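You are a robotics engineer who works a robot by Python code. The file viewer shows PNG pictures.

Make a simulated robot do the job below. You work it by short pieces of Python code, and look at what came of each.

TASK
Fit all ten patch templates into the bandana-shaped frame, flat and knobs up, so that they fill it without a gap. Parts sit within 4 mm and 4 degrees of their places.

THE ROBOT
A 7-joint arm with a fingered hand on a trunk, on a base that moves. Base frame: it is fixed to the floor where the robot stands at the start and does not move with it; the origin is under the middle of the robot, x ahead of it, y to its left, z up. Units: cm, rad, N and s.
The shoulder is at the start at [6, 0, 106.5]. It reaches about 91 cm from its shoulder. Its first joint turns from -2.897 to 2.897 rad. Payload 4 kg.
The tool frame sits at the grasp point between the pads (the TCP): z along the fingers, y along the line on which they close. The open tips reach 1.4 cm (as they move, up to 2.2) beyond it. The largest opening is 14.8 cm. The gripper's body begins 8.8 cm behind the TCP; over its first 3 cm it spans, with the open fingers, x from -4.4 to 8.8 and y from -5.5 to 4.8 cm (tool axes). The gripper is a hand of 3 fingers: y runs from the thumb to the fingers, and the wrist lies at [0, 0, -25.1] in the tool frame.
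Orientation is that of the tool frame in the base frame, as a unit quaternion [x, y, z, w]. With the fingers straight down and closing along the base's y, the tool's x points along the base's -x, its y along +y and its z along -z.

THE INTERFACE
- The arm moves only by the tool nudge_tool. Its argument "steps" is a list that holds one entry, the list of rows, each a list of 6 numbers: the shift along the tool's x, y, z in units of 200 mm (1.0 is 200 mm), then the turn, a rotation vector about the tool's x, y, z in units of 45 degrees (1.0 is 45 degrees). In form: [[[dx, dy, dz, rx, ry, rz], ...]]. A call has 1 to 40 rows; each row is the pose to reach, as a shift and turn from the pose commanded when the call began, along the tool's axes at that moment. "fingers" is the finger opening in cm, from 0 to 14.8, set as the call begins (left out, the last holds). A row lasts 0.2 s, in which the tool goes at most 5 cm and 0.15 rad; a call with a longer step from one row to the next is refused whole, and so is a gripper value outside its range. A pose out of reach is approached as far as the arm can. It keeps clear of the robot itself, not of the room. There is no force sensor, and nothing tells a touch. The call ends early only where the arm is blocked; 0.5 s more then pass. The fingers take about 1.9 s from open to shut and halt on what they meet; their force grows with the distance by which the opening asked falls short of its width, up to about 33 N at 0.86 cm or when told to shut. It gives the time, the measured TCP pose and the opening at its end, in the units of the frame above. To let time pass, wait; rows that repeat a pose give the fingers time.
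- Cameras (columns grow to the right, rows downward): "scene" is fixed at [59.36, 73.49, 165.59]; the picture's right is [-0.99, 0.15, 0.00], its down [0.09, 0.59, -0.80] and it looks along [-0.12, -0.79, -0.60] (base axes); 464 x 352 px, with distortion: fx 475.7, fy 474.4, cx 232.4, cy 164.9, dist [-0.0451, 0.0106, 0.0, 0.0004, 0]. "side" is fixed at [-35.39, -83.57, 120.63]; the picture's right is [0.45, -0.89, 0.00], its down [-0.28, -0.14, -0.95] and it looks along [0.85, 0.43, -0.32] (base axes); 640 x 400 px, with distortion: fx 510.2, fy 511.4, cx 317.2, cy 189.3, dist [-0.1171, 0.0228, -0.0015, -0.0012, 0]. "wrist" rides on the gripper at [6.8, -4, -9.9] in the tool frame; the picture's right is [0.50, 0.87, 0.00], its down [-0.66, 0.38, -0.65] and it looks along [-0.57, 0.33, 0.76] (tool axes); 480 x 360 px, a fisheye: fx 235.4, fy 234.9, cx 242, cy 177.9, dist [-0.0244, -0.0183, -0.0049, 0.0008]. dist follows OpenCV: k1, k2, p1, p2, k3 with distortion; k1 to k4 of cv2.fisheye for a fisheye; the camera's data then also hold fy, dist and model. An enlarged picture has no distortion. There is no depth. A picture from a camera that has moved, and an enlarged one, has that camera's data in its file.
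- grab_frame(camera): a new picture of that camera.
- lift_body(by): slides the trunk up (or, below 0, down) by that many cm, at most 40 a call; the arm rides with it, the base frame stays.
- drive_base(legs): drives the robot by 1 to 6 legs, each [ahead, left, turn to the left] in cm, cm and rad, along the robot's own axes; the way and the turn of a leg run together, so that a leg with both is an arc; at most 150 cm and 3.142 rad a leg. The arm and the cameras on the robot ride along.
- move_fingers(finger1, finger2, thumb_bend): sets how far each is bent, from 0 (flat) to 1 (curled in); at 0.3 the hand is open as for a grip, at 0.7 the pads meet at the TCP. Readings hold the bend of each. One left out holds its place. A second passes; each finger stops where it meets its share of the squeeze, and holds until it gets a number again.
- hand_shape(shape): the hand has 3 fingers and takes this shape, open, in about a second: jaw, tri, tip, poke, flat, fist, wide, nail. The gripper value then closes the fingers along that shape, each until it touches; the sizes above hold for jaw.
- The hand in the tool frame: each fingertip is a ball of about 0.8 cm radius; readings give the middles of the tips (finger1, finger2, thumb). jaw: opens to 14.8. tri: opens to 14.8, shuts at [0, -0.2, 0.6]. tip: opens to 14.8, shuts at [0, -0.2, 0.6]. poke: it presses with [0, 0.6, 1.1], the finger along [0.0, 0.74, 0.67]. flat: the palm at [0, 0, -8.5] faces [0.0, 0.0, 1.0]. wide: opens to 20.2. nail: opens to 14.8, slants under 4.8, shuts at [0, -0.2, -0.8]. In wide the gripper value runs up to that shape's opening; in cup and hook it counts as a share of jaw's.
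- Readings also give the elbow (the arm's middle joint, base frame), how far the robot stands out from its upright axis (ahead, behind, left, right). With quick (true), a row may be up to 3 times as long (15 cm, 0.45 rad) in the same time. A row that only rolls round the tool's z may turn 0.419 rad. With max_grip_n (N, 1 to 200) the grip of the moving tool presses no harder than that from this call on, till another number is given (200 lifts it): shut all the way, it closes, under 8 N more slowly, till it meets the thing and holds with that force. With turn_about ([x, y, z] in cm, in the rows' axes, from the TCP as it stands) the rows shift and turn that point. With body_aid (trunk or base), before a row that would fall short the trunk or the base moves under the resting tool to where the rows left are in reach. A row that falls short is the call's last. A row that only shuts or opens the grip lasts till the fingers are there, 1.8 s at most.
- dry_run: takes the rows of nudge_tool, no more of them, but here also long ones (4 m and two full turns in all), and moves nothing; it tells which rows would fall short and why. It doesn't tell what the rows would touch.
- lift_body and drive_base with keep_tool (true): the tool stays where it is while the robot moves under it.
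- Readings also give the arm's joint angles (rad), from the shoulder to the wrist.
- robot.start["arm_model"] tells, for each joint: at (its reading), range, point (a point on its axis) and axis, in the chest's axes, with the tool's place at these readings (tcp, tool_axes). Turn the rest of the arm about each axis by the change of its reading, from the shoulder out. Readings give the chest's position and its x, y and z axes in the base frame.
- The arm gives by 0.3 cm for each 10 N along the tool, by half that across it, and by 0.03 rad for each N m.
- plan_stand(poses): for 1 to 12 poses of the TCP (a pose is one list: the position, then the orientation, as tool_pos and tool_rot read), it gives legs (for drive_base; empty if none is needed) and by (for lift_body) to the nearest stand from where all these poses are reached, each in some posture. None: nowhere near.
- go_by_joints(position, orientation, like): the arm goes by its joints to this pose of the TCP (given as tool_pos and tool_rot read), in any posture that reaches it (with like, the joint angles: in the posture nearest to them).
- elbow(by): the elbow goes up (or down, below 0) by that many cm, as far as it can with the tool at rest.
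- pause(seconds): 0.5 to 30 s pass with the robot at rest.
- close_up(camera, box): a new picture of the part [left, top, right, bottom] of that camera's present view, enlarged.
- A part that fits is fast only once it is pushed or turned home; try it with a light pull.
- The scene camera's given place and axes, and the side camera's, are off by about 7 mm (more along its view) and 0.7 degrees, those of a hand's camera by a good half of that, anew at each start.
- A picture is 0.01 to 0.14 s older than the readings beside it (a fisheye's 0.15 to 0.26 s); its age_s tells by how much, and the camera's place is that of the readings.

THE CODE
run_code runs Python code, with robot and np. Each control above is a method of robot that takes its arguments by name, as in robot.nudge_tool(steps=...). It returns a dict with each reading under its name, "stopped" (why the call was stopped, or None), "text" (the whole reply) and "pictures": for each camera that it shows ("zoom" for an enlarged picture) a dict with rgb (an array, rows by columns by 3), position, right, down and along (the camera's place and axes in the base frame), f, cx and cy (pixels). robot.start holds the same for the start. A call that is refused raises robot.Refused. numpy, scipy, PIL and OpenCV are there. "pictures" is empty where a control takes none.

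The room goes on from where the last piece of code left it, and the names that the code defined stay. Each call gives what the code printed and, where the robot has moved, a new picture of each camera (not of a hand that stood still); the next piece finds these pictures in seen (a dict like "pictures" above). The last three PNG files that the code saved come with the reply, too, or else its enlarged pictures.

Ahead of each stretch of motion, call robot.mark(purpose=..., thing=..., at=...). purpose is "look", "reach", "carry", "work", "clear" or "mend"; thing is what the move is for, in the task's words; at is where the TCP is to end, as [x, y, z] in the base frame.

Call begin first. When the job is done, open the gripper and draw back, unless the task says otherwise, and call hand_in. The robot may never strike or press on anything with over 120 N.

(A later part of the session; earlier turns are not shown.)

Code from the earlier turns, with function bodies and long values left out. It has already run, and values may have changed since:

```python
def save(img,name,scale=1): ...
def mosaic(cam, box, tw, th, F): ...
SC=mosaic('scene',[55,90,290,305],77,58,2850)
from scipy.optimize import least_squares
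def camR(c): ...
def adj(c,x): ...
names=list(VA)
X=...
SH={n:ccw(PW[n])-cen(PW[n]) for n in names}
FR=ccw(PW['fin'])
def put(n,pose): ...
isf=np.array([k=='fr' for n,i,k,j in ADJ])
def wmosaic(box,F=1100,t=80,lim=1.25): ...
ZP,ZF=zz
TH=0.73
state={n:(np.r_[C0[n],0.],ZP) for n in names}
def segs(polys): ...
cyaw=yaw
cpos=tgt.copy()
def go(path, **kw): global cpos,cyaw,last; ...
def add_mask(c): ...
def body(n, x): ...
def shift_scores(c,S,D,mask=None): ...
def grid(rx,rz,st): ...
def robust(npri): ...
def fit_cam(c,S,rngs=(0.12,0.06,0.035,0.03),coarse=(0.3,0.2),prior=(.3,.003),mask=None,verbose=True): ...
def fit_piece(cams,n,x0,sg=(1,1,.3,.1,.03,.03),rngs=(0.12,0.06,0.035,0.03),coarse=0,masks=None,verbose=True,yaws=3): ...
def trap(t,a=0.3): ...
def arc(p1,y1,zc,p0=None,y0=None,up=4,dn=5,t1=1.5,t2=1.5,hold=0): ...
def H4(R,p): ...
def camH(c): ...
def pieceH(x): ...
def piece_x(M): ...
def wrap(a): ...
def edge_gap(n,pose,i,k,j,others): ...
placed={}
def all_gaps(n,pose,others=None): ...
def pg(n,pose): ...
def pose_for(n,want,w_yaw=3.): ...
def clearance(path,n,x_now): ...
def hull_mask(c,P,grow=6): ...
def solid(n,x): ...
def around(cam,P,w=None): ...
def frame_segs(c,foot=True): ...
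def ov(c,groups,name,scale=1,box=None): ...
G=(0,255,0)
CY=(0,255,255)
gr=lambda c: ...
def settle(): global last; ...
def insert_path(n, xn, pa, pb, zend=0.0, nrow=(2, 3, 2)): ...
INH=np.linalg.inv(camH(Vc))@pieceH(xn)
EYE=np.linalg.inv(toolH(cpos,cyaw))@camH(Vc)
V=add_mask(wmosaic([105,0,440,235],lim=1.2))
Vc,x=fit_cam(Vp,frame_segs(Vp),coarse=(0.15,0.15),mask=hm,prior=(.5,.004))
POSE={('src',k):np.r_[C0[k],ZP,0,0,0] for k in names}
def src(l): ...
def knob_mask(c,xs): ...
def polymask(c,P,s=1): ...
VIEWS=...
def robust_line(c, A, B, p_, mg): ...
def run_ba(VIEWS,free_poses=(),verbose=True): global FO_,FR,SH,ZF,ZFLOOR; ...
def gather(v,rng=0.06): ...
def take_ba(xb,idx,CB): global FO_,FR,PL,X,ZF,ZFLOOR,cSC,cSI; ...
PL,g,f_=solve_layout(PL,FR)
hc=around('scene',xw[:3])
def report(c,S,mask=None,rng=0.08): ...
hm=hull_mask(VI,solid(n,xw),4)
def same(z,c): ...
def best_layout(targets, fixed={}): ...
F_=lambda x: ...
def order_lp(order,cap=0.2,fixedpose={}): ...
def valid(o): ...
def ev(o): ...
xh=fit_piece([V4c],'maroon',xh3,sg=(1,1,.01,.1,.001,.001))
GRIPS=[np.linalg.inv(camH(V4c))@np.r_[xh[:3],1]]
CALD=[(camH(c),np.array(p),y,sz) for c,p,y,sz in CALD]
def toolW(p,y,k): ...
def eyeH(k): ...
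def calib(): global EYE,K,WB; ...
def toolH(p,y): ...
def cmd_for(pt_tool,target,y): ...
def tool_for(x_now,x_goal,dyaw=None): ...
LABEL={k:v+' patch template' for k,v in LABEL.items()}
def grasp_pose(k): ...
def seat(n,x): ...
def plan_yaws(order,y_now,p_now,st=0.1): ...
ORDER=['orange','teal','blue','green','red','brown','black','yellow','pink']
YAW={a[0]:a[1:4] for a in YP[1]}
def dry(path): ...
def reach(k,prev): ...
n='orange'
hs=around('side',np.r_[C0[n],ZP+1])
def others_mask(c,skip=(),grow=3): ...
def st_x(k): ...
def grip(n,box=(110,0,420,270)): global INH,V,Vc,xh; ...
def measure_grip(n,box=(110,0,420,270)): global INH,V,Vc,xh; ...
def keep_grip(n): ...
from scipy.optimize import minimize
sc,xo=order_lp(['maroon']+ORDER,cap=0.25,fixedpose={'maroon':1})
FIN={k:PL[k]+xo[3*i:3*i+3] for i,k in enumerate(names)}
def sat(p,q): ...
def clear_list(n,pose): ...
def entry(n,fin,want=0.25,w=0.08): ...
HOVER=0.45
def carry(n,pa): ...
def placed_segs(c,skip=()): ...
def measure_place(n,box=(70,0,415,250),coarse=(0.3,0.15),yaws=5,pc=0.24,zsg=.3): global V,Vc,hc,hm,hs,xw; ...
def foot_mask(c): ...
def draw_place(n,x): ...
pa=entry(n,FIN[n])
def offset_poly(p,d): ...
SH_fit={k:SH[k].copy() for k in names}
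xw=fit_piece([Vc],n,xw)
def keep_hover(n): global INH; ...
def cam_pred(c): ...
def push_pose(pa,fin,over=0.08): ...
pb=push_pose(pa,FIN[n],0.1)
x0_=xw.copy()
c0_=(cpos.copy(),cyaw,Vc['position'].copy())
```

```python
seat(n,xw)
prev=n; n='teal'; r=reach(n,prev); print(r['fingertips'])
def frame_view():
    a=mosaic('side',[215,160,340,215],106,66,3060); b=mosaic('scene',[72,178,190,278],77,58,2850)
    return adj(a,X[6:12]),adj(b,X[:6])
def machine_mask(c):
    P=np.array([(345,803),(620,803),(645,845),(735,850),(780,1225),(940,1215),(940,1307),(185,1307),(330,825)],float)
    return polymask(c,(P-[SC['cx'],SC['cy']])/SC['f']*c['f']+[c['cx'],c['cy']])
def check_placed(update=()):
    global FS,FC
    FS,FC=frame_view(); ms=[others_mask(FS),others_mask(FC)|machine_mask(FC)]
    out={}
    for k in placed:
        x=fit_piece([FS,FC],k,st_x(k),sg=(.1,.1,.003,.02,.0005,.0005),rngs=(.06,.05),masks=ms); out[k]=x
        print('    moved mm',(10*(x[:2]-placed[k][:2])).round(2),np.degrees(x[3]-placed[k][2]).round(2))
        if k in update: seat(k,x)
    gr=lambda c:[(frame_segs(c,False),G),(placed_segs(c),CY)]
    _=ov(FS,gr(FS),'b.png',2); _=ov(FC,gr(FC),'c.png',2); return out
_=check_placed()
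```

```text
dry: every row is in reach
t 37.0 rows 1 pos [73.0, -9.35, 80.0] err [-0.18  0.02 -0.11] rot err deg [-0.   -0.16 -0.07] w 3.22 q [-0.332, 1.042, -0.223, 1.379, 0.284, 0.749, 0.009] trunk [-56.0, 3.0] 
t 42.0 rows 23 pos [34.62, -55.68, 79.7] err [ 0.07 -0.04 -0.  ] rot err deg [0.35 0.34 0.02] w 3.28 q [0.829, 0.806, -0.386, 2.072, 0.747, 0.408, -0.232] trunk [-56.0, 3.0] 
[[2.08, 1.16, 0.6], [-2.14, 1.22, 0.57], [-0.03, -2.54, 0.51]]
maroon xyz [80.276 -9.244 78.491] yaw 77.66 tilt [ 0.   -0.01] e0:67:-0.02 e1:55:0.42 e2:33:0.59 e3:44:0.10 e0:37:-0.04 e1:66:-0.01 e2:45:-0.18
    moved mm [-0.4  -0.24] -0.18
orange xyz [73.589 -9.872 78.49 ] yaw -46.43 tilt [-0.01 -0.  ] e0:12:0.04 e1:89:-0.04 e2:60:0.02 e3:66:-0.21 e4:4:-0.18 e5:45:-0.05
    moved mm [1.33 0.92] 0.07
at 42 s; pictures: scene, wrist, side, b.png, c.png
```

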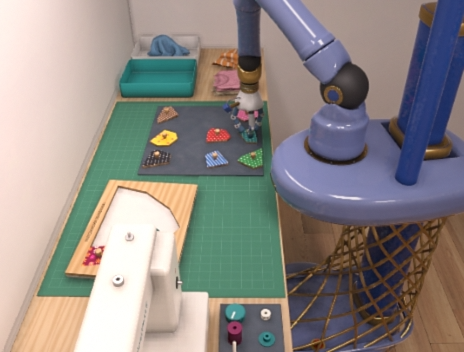

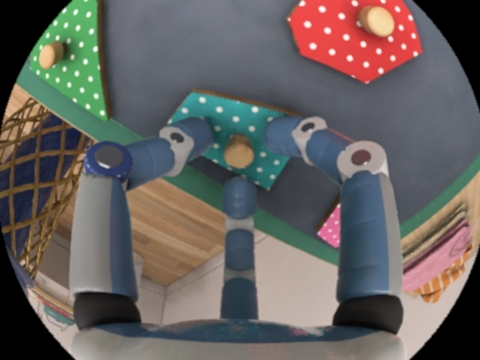

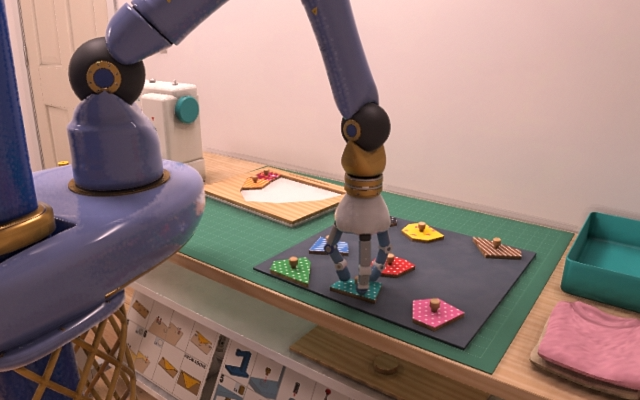

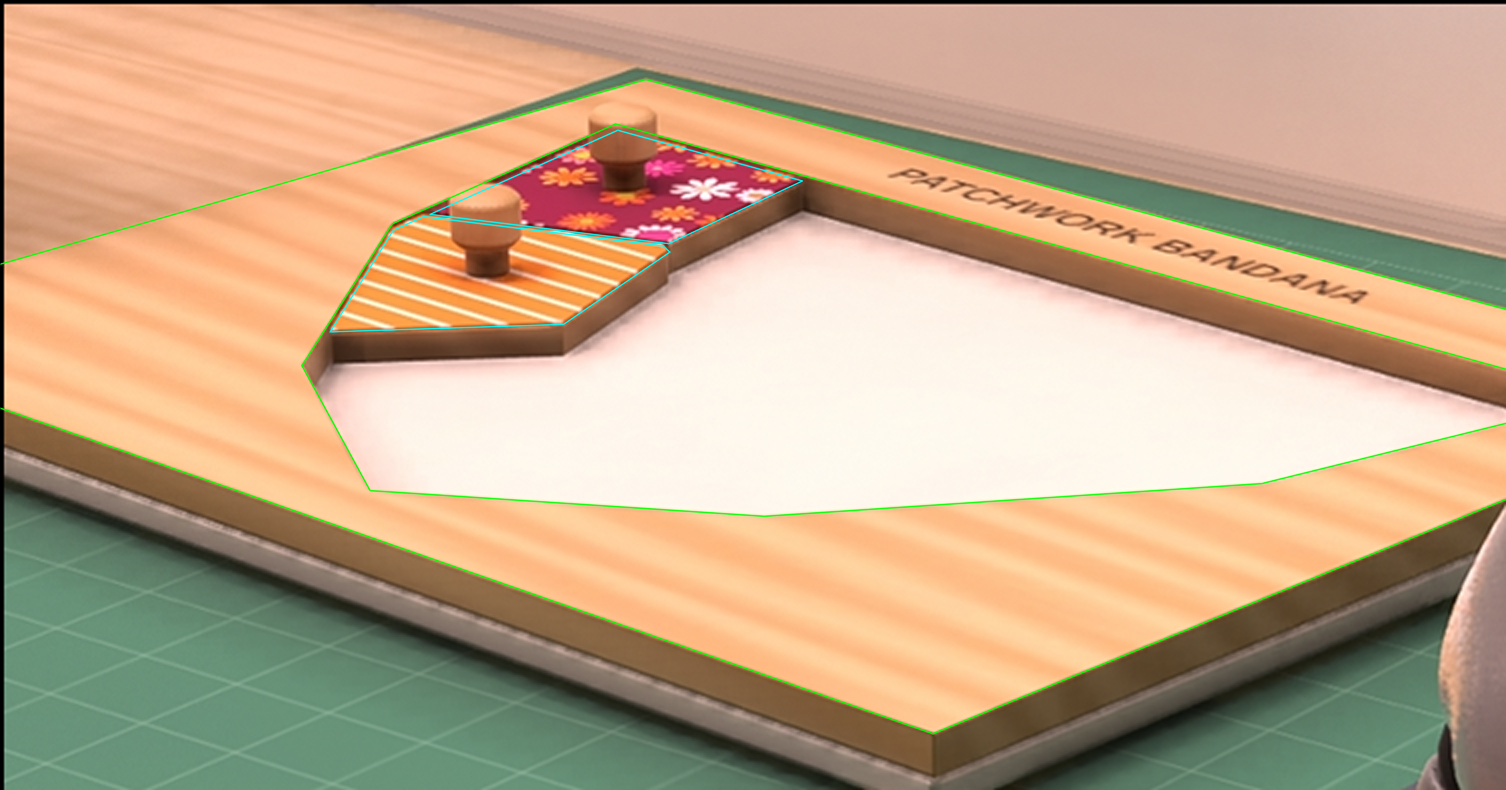

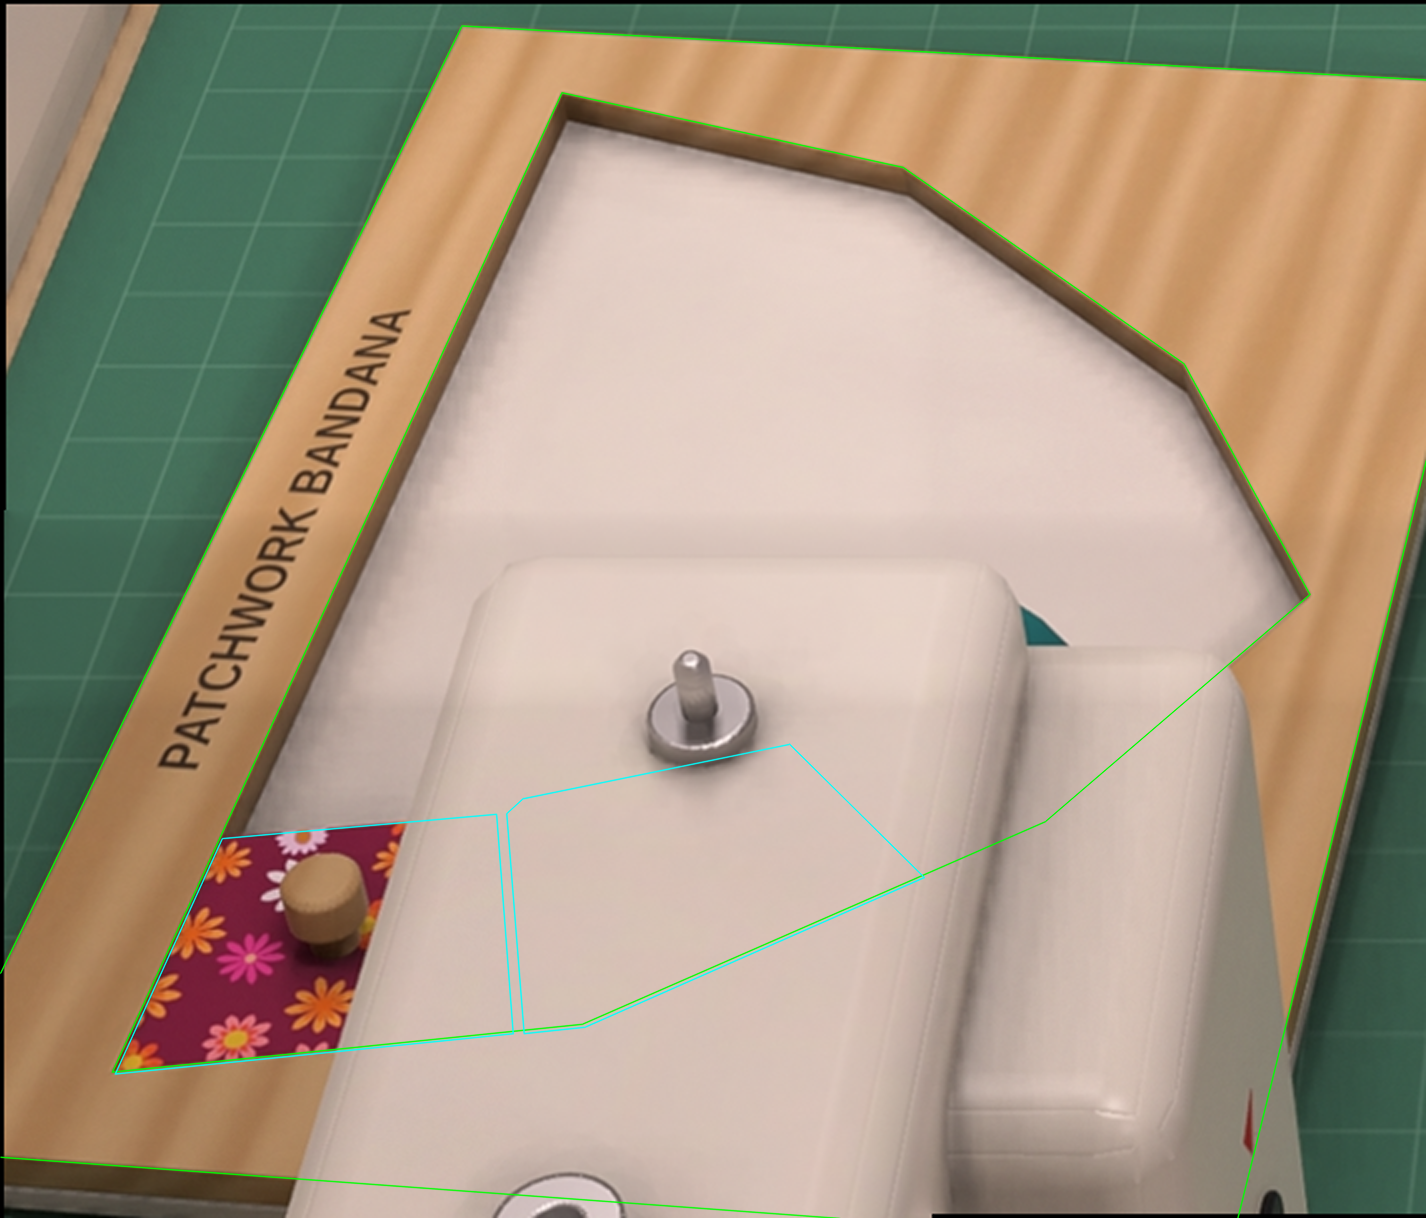

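```python
grip(n,box=(60,0,420,250))
```

```text
t 43.3 rows 1 pos [34.61, -55.68, 79.74] err [ 0.06 -0.04  0.04] rot err deg [0.23 0.23 0.02] w 1.11 q [0.829, 0.805, -0.386, 2.073, 0.747, 0.408, -0.232] trunk [-56.0, 3.0] 
[[1.12, 0.69, 0.61], [-1.12, 0.61, 0.61], [0.0, -1.4, 0.59]]
cam corr [-0.06  -0.094 -0.002] [0.28 0.06 0.19] n 347 med mm 0.045 inl 0.95
teal xyz [ 34.803 -56.081  78.125] yaw 0.07 tilt [0.08 0.11] e0:21:0.04 e1:27:-0.02 e2:4:-0.06 e3:81:0.02 e4:41:-0.02
moved by [-0.   -0.06] grip in tool [ 0.09 -0.02  1.92  1.  ]
at 43 s; pictures: scene, wrist, side, a.png
```

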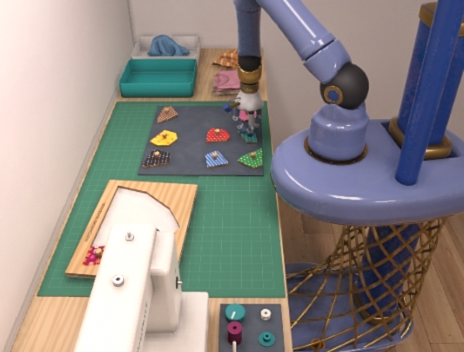

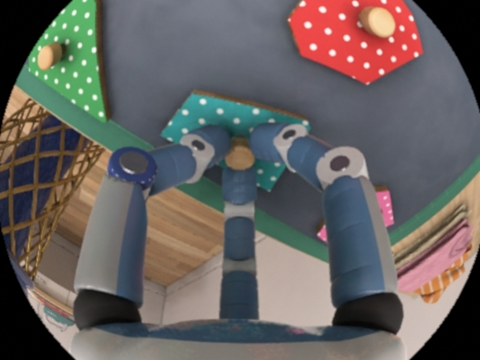

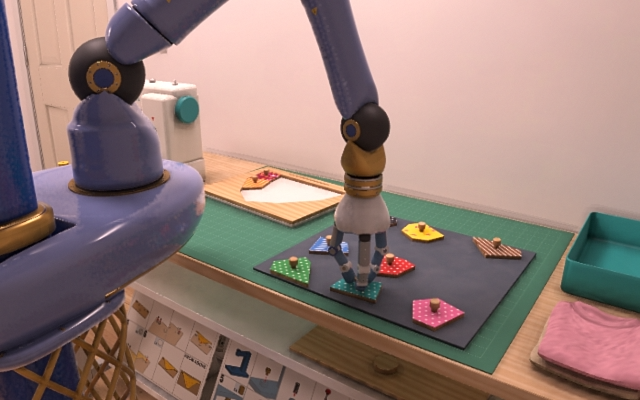

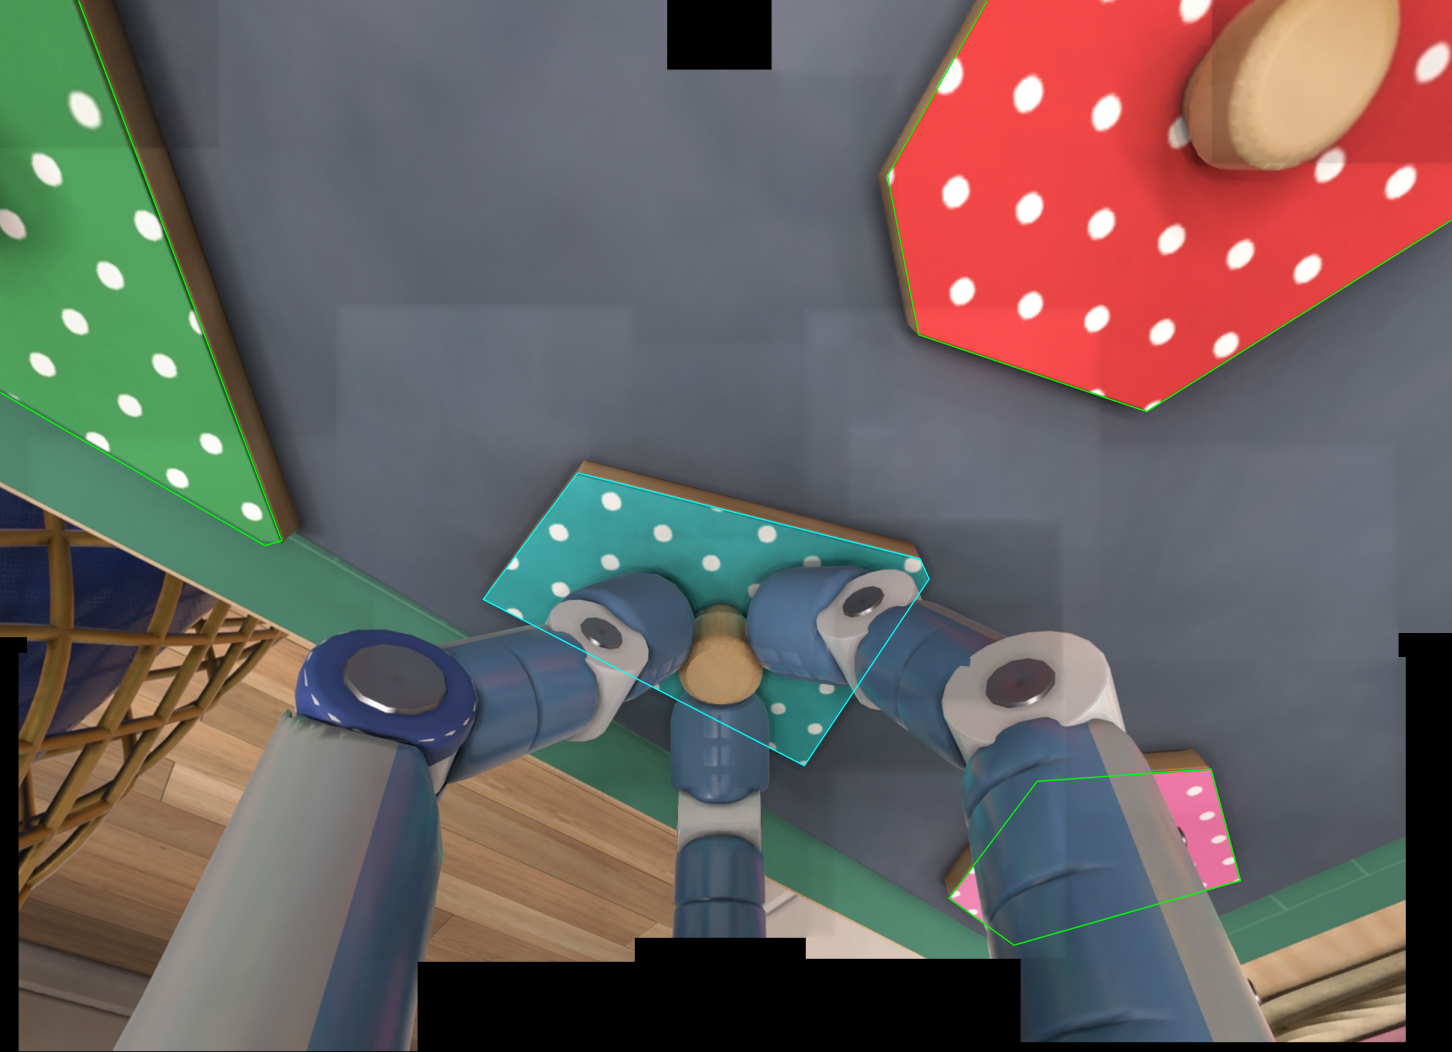

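```python
keep_grip(n)
gU=np.repeat(np.where(isf,0.094,0.002),2)
sc,xo=order_lp(['maroon','orange']+ORDER[1:],cap=0.25,fixedpose={'maroon':1,'orange':1})
FIN={k:PL[k]+xo[3*i:3*i+3] for i,k in enumerate(names)}
print({k:((10*xo[3*i:3*i+2]).round(1).tolist(),round(10*xo[60+i],1)) for i,k in enumerate(names)})
print('maroon from its goal',(placed['maroon']-FIN['maroon']).round(3),'orange',(placed['orange']-FIN['orange']).round(3))
pa=entry(n,FIN[n]); pg(n,FIN[n]); pg(n,pa)
carry(n,pa); measure_place(n)
```

```text
calib [ 1.740e-01 -4.547e-01  3.254e-01 -2.000e-04 -1.600e-03 -7.000e-04
 -6.000e-04 -1.490e-02  1.074e-01  1.000e-04 -0.000e+00  2.000e-04
 -1.300e-03] last res [-0.025 -0.038 -0.001]
{'black': ([-1.4, -0.4], np.float64(2.2)), 'yellow': ([0.6, -1.4], np.float64(1.1)), 'brown': ([-1.1, 0.3], np.float64(2.5)), 'orange': ([-0.5, 0.7], np.float64(2.5)), 'red': ([-0.5, 0.8], np.float64(2.5)), 'maroon': ([1.2, 0.9], np.float64(2.5)), 'pink': ([-1.1, -0.7], np.float64(1.1)), 'teal': ([1.2, 0.9], np.float64(2.5)), 'blue': ([0.6, -1.4], np.float64(2.5)), 'green': ([-0.9, -0.4], np.float64(2.5))}
maroon from its goal [ 0.01  -0.053  0.002] orange [-0.013 -0.027  0.004]
entry offset mm [-4.2 -6.5] turn 0.03 clearance mm 2.5
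  gaps mm teal {'w6': [0.13, 0.09], 'maroon': [-0.32, -0.5]}
  gaps mm teal {'w6': [2.5, 2.5], 'maroon': [6.31, 6.16]}
clearance (np.float64(2.46), 'blue')
dry: every row is in reach
t 50.3 rows 33 pos [79.09, -15.87, 81.42] err [-0.02  0.14 -0.02] rot err deg [-0.01 -0.11 -0.18] w 1.32 q [-0.002, 1.148, 0.127, 1.073, -0.147, 0.925, -1.244] trunk [-56.0, 3.0] 
t 50.8 pos [79.09, -15.88, 81.45] err [-0.02  0.13  0.01] w 1.32 [[1.21, 0.54, 0.51], [-1.12, 0.61, 0.61], [-0.01, -1.37, 0.51]]
cam corr [0. 0. 0.] [ 0.  0. -0.] n 778 med mm 0.078 inl 0.93
teal xyz [ 79.147 -16.558  79.995] yaw 170.53 tilt [ 0.02 -0.4 ] e0:20:0.01 e1:28:0.01 e2:4:-0.03 e3:81:0.01 e4:41:0.01
  slip in grip [-0.02 -0.07  0.17] 0.52
  gaps mm teal {'w6': [2.54, 3.05], 'maroon': [6.89, 7.08]}
at 51 s; pictures: scene, wrist, side, a.png, b.png
```

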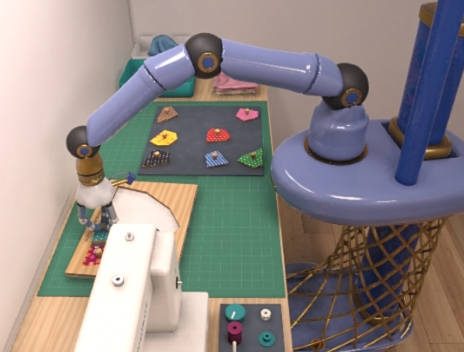

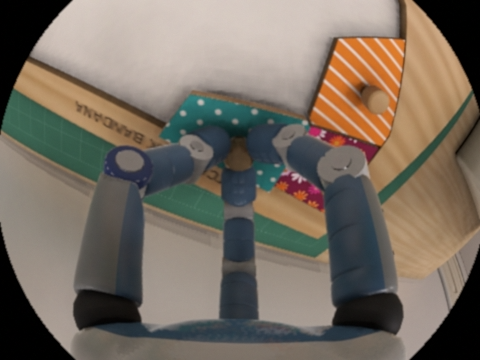

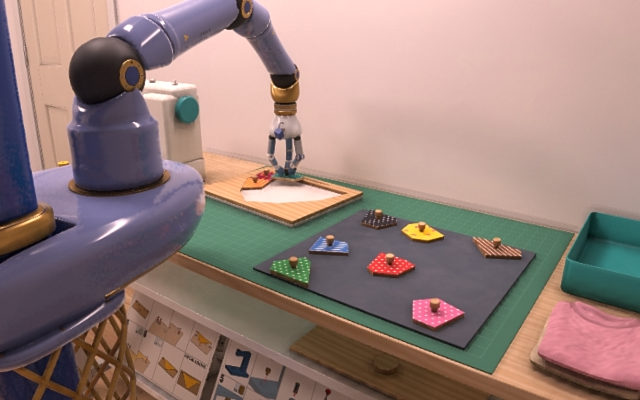

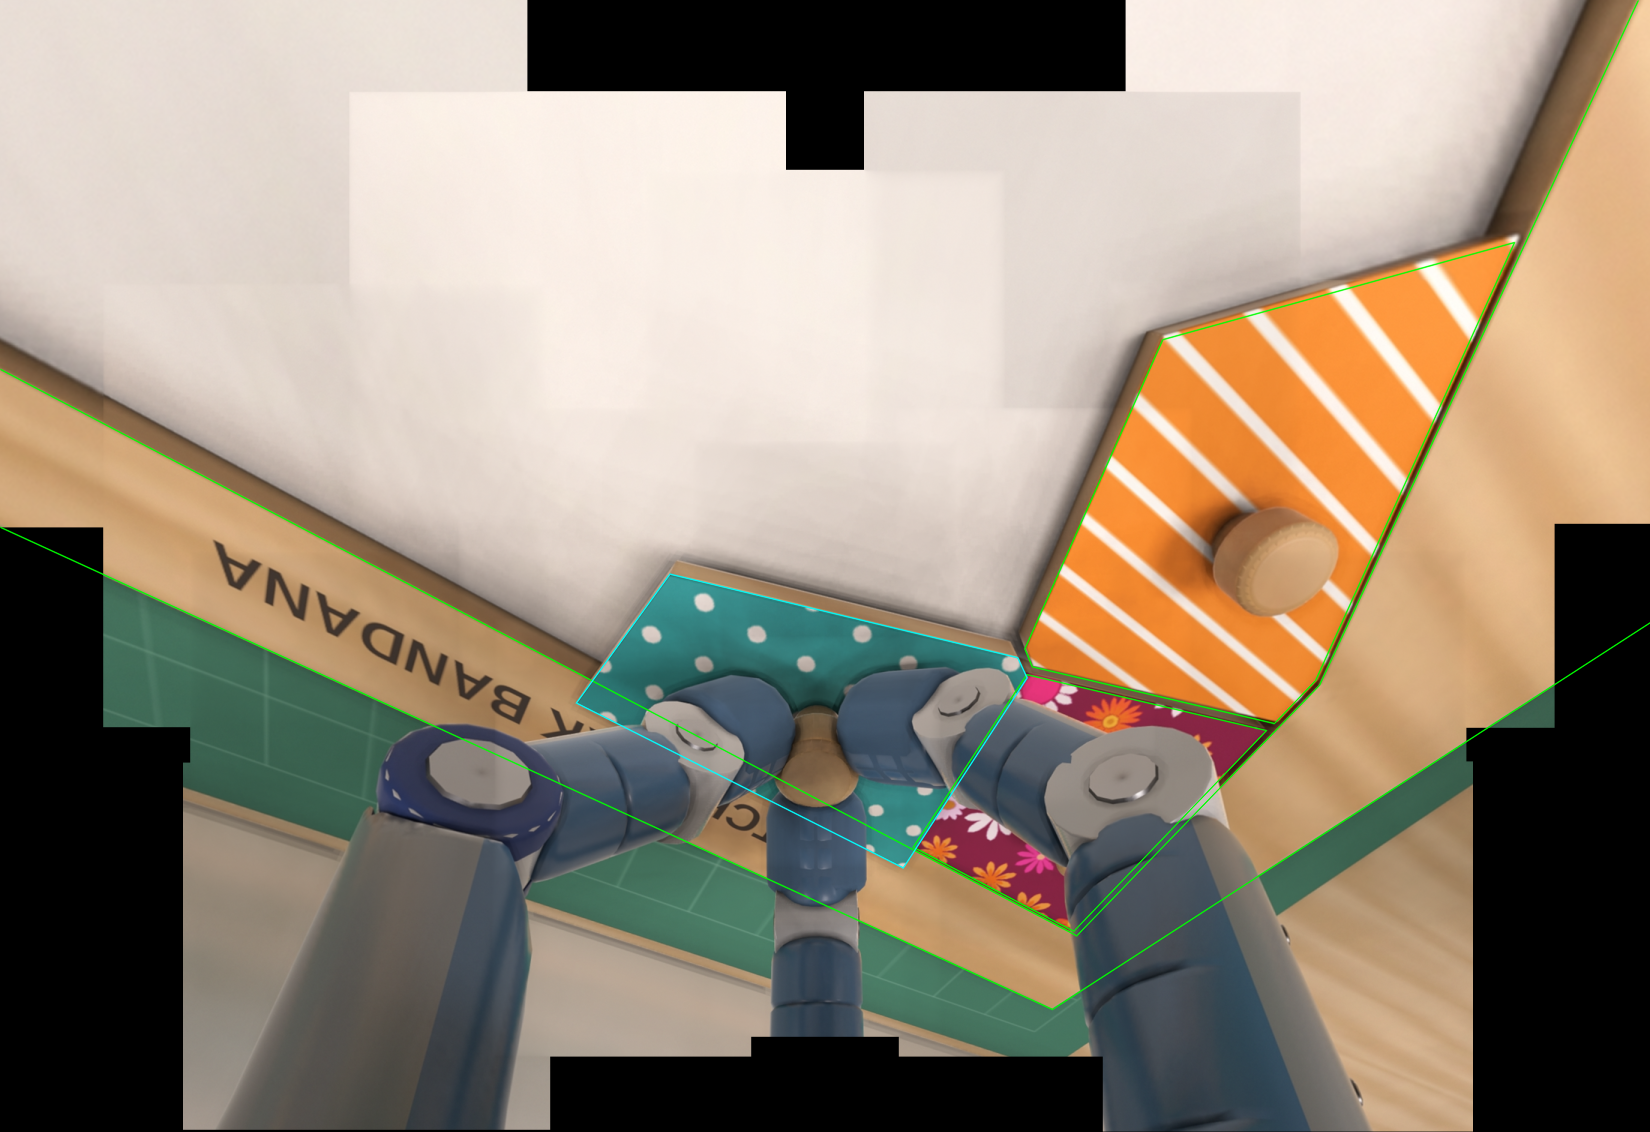

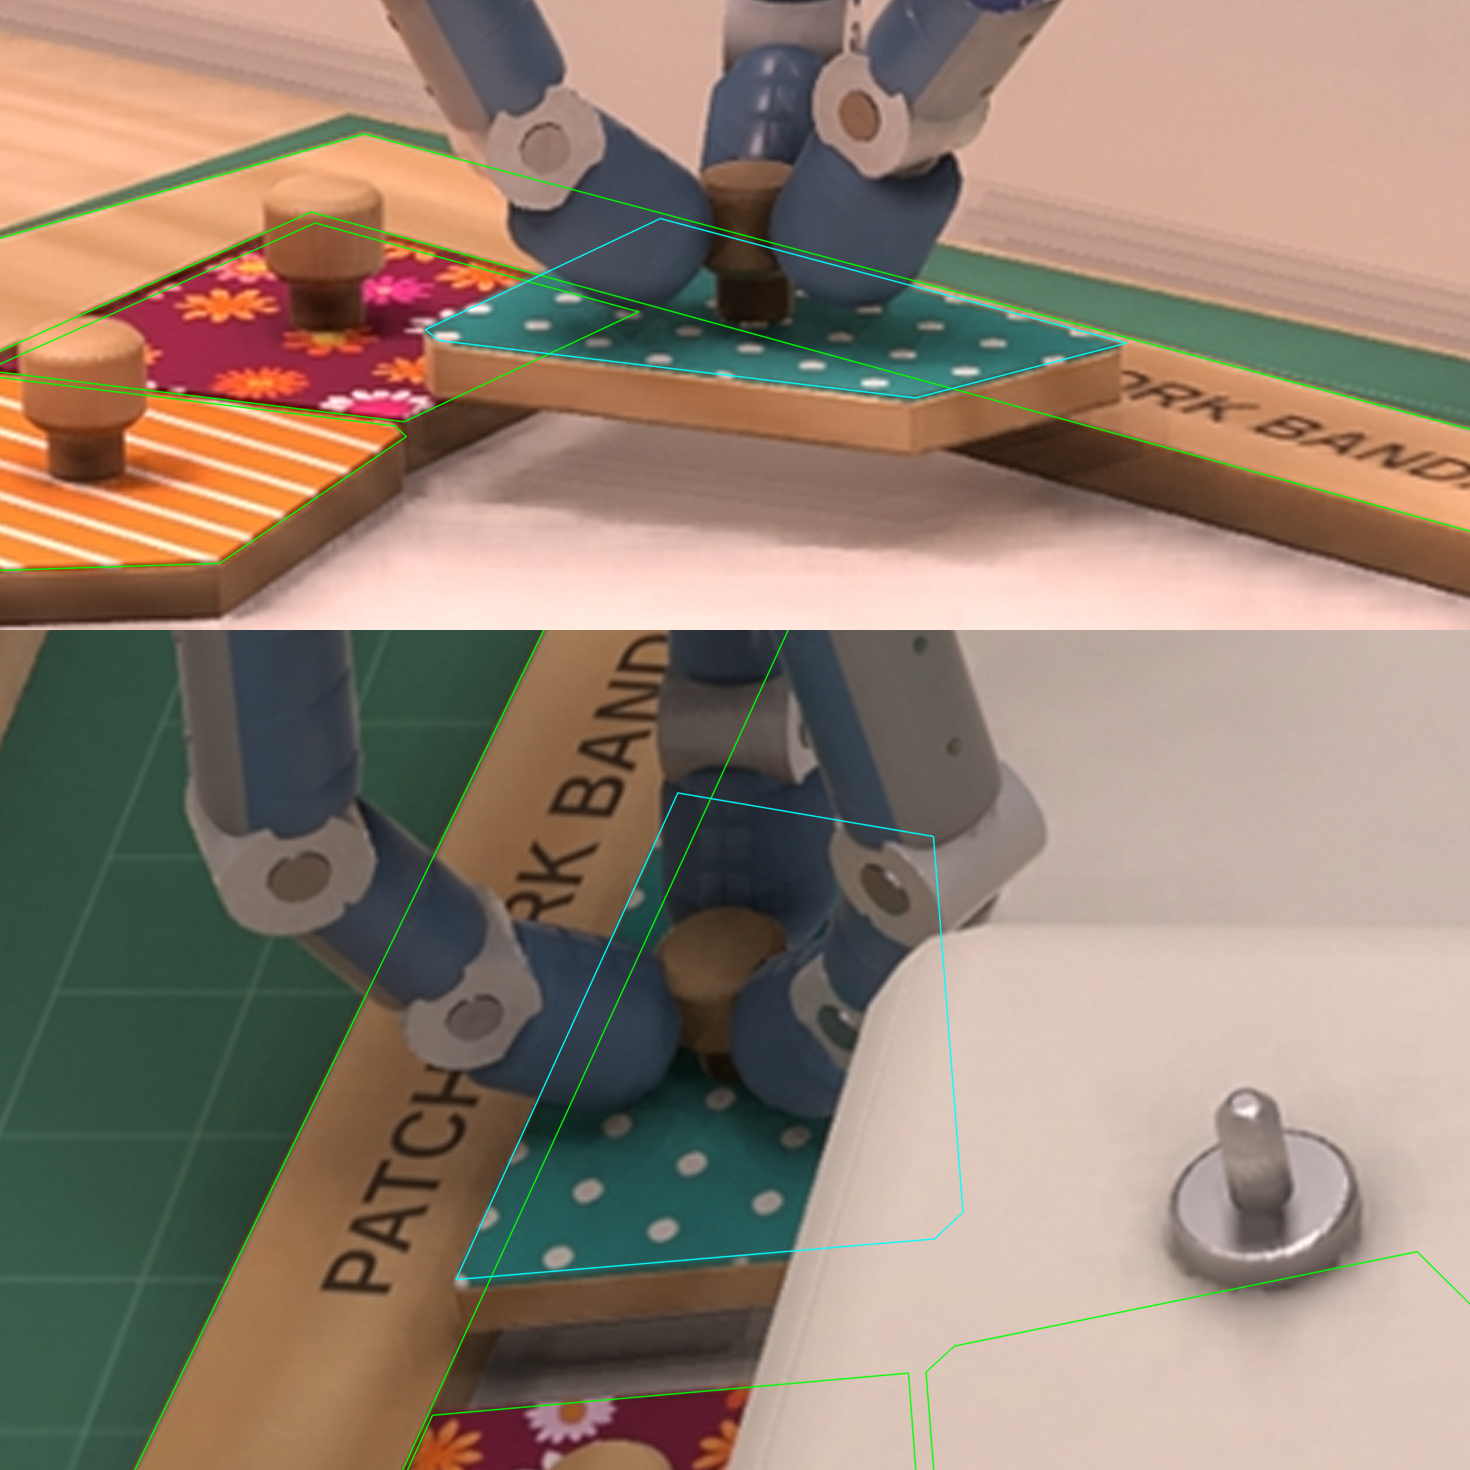

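```python
_ls=least_squares
def least_squares(f,x0,**kw):
    x0=np.array(x0,float)
    if isinstance(kw.get('x_scale'),np.ndarray) and 'bounds' not in kw:
        s=kw.pop('x_scale'); r=_ls(lambda u,*a:f(x0+(u-1)*s,*a),np.ones(len(x0)),**kw); r.x=x0+(r.x-1)*s; return r
    return _ls(f,x0,**kw)
def refit(n,yaws=2,pc=0.12):
    global Vc,xw
    Vc,x=fit_cam(Vc,frame_segs(Vc),coarse=0,mask=hm|foot_mask(Vc),prior=(.2,.002))
    xw=fit_piece([Vc],n,xw,sg=(.3,.3,.3,.1,.03,.03)); pg(n,xw[[0,1,3]])
refit(n)
report(Vc,frame_segs(Vc),hm|foot_mask(Vc))
xo_=fit_piece([Vc],'orange',st_x('orange'),sg=(.1,.1,.1,.02,.0005,.0005),masks=[hm]); pg('orange',xo_[[0,1,3]])
xo_=fit_piece([Vc,FS],'orange',st_x('orange'),sg=(.1,.1,.1,.02,.0005,.0005),masks=[hm,others_mask(FS)]); pg('orange',xo_[[0,1,3]])
draw_place(n,xw)
```

```text
cam corr [ 0.022  0.026 -0.023] [ 0.03 -0.   -0.04] n 774 med mm 0.033 inl 0.98
teal xyz [ 79.17  -16.531  79.976] yaw 170.48 tilt [ 0.03 -0.4 ] e0:20:0.00 e1:28:0.01 e2:4:-0.04 e3:81:0.01 e4:41:0.01
  gaps mm teal {'w6': [2.42, 2.86], 'maroon': [6.64, 6.78]}
   [84.4 -6.4 78.6] [75.3 -6.1 78.6] 34 [-0.01  0.01  0.03]
   [75.3 -6.1 78.6] [ 66.  -10.1  78.6] 119 [-0.72 -0.02  0.03]
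   [ 76.8 -35.8  78.6] [84.4 -6.4 78.6] 180 [-0.12 -0.09 -0.08]
   [88.1 -5.  78.6] [62.8  1.5 78.6] 85 [-0.03  0.02  0.06]
   [ 79.3 -38.8  78.6] [88.1 -5.  78.6] 196 [-0.    0.02  0.02]
   [75.3 -6.1 77.7] [ 66.  -10.1  77.7] 30 [0.02 0.02 0.02]
   [ 76.8 -35.8  77.7] [84.4 -6.4 77.7] 130 [0.08 0.06 0.03]
orange xyz [73.42  -9.955 78.526] yaw -46.3 tilt [-0. -0.] e0:12:0.03 e1:89:-0.00 e2:61:0.01 e3:65:-0.02 e5:72:0.00
  gaps mm orange {'w0': [0.2, 0.3], 'w1': [-0.07, 0.48], 'maroon': [2.29, 2.58]}
orange xyz [73.42  -9.969 78.546] yaw -46.27 tilt [-0.02  0.  ] e0:12:-0.01 e1:89:-0.03 e2:61:-0.04 e3:65:-0.06 e5:72:-0.06 e0:12:-0.00 e1:89:-0.13 e2:60:-0.06 e3:66:-0.22 e4:4:-0.06 e5:44:0.00
  gaps mm orange {'w0': [0.32, 0.42], 'w1': [0.03, 0.63], 'maroon': [2.29, 2.61]}
at 51 s; pictures: a.png, b.png
```

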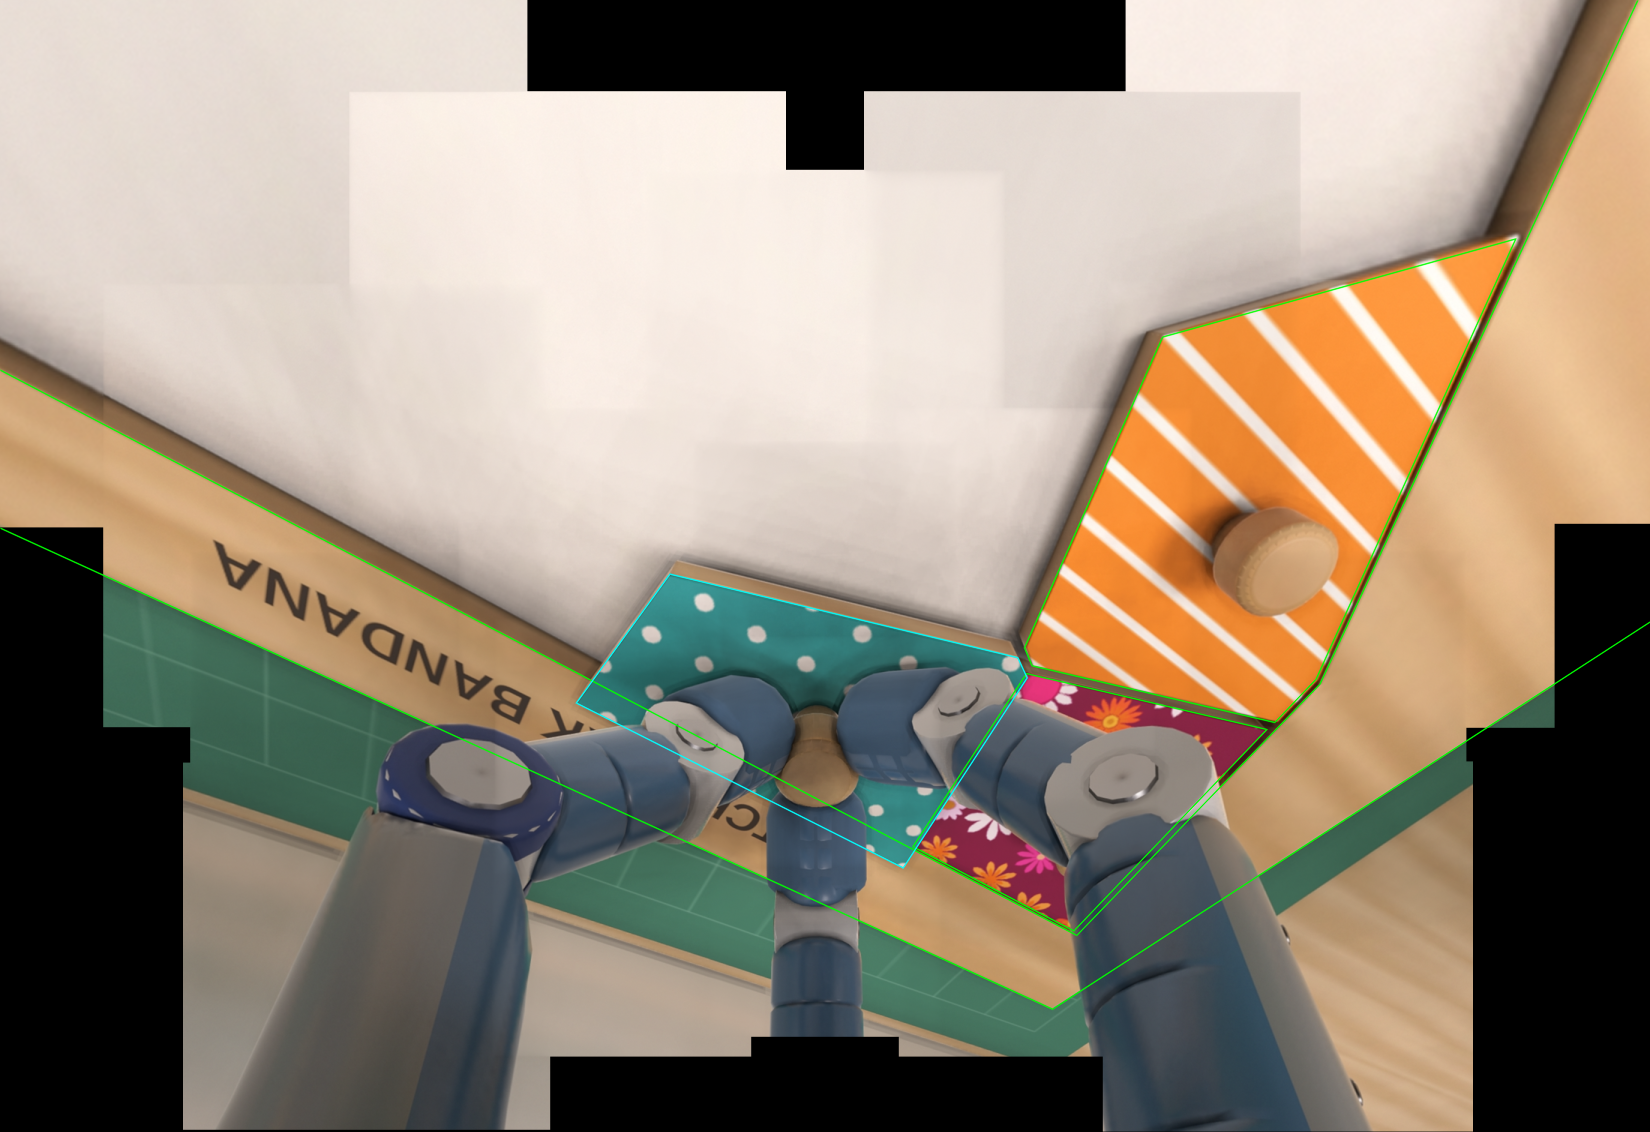

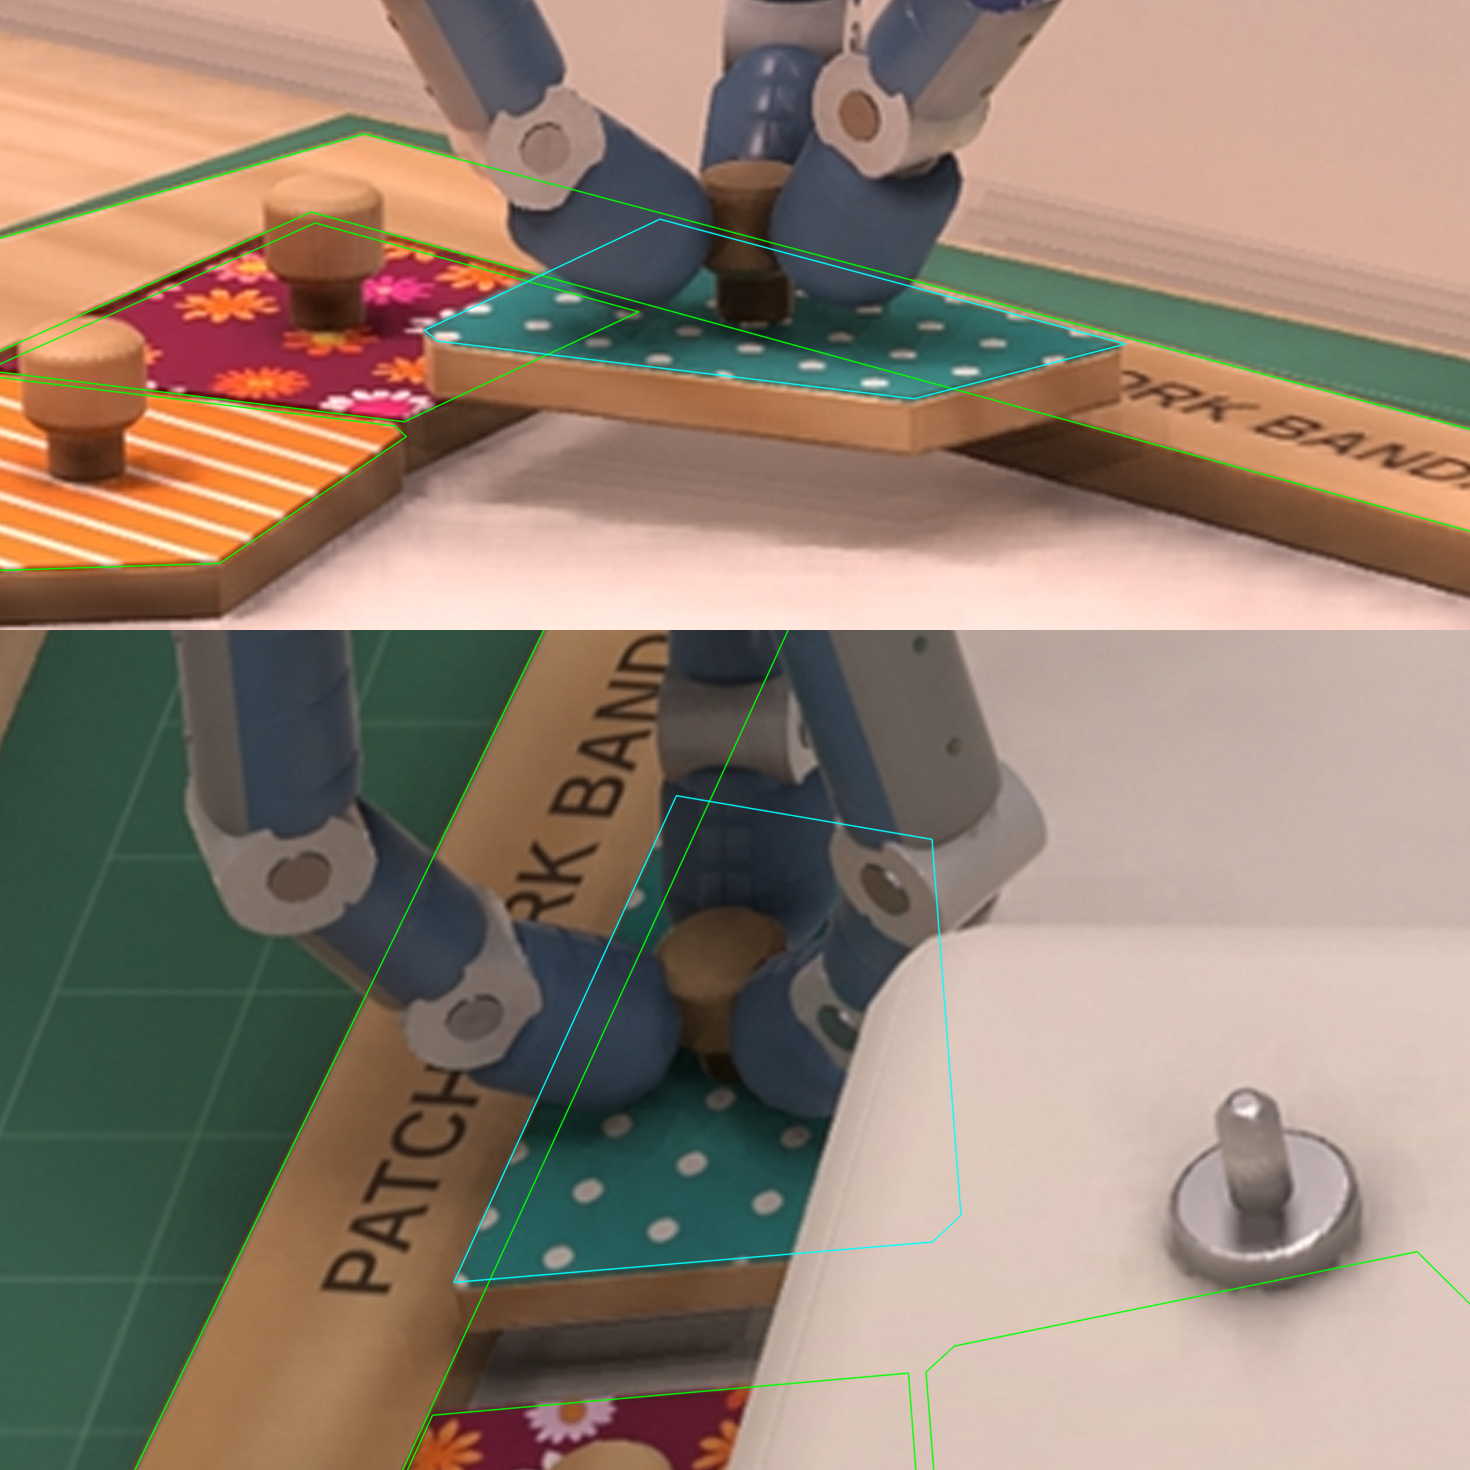

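```python
ZIN=78.525; TH=0.76
seat('orange',xo_+[0,0.005,0,0,0,0]); seat('maroon',[80.305,-9.235,0,np.radians(77.75)])
keep_hover(n); calib()
nw=lambda j:(lambda t:np.array([t[1],-t[0]]))((FR[(j+1)%7]-FR[j])/np.linalg.norm(FR[(j+1)%7]-FR[j]))
def into(fin,**w):
    A=np.array([nw(int(k[1])) for k in w]); return fin+np.r_[np.linalg.lstsq(A,np.array(list(w.values())),rcond=None)[0],0]
pb=into(FIN[n],w6=0.08,w0=0.09); pg(n,pb)
def do_insert(n,pa,pb,nrow=(1,3,2),zend=0.0):
    x0_=xw.copy(); c0_=(cpos.copy(),cyaw,Vc['position'].copy())
    go(insert_path(n,xw,pa,pb,zend,nrow)); settle()
    measure_place(n,coarse=(0.2,0.1),yaws=2,pc=0.16)
    print('commanded',(cpos-c0_[0]).round(3),'camera moved',(Vc['position']-c0_[2]).round(3),'patch moved',(xw-x0_)[:3].round(3))
do_insert(n,pa,pb,(1,3,3))
```

```text
calib [ 1.753e-01 -4.531e-01  3.235e-01 -2.000e-04 -1.500e-03 -9.000e-04
 -6.000e-04 -1.510e-02  1.105e-01  1.000e-04 -1.000e-04  2.000e-04
 -1.300e-03] last res [ 0.016  0.019 -0.018]
  gaps mm teal {'w6': [-0.67, -0.71], 'maroon': [-1.44, -1.53]}
t 52.5 rows 7 pos [79.58, -15.09, 80.0] err [-0.08  0.13  0.01] rot err deg [-0.11  0.01  0.14] w 1.33 q [-0.016, 1.197, 0.126, 1.019, -0.148, 0.932, -1.236] trunk [-56.0, 3.0] 
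t 53.0 pos [79.59, -15.09, 80.02] err [-0.07  0.13  0.03] w 1.33 [[1.21, 0.54, 0.51], [-0.93, 0.52, 0.54], [-0.01, -1.37, 0.51]]
cam corr [0.064 0.135 0.086] [-0.2   0.17  0.02] n 684 med mm 0.021 inl 0.89
teal xyz [ 79.68  -15.701  78.61 ] yaw 169.79 tilt [-0.51  0.18] e0:20:0.01 e1:28:-0.00 e2:4:0.01 e3:81:0.01 e4:41:0.00
  slip in grip [-0.05 -0.03  0.01] -0.43
  gaps mm teal {'w6': [0.09, -0.49], 'maroon': [-1.69, -2.13]}
commanded [ 0.549  0.785 -1.45 ] camera moved [ 0.583  0.94  -1.347] patch moved [ 0.51   0.83  -1.365]
at 53 s; pictures: scene, wrist, side, a.png, b.png
```

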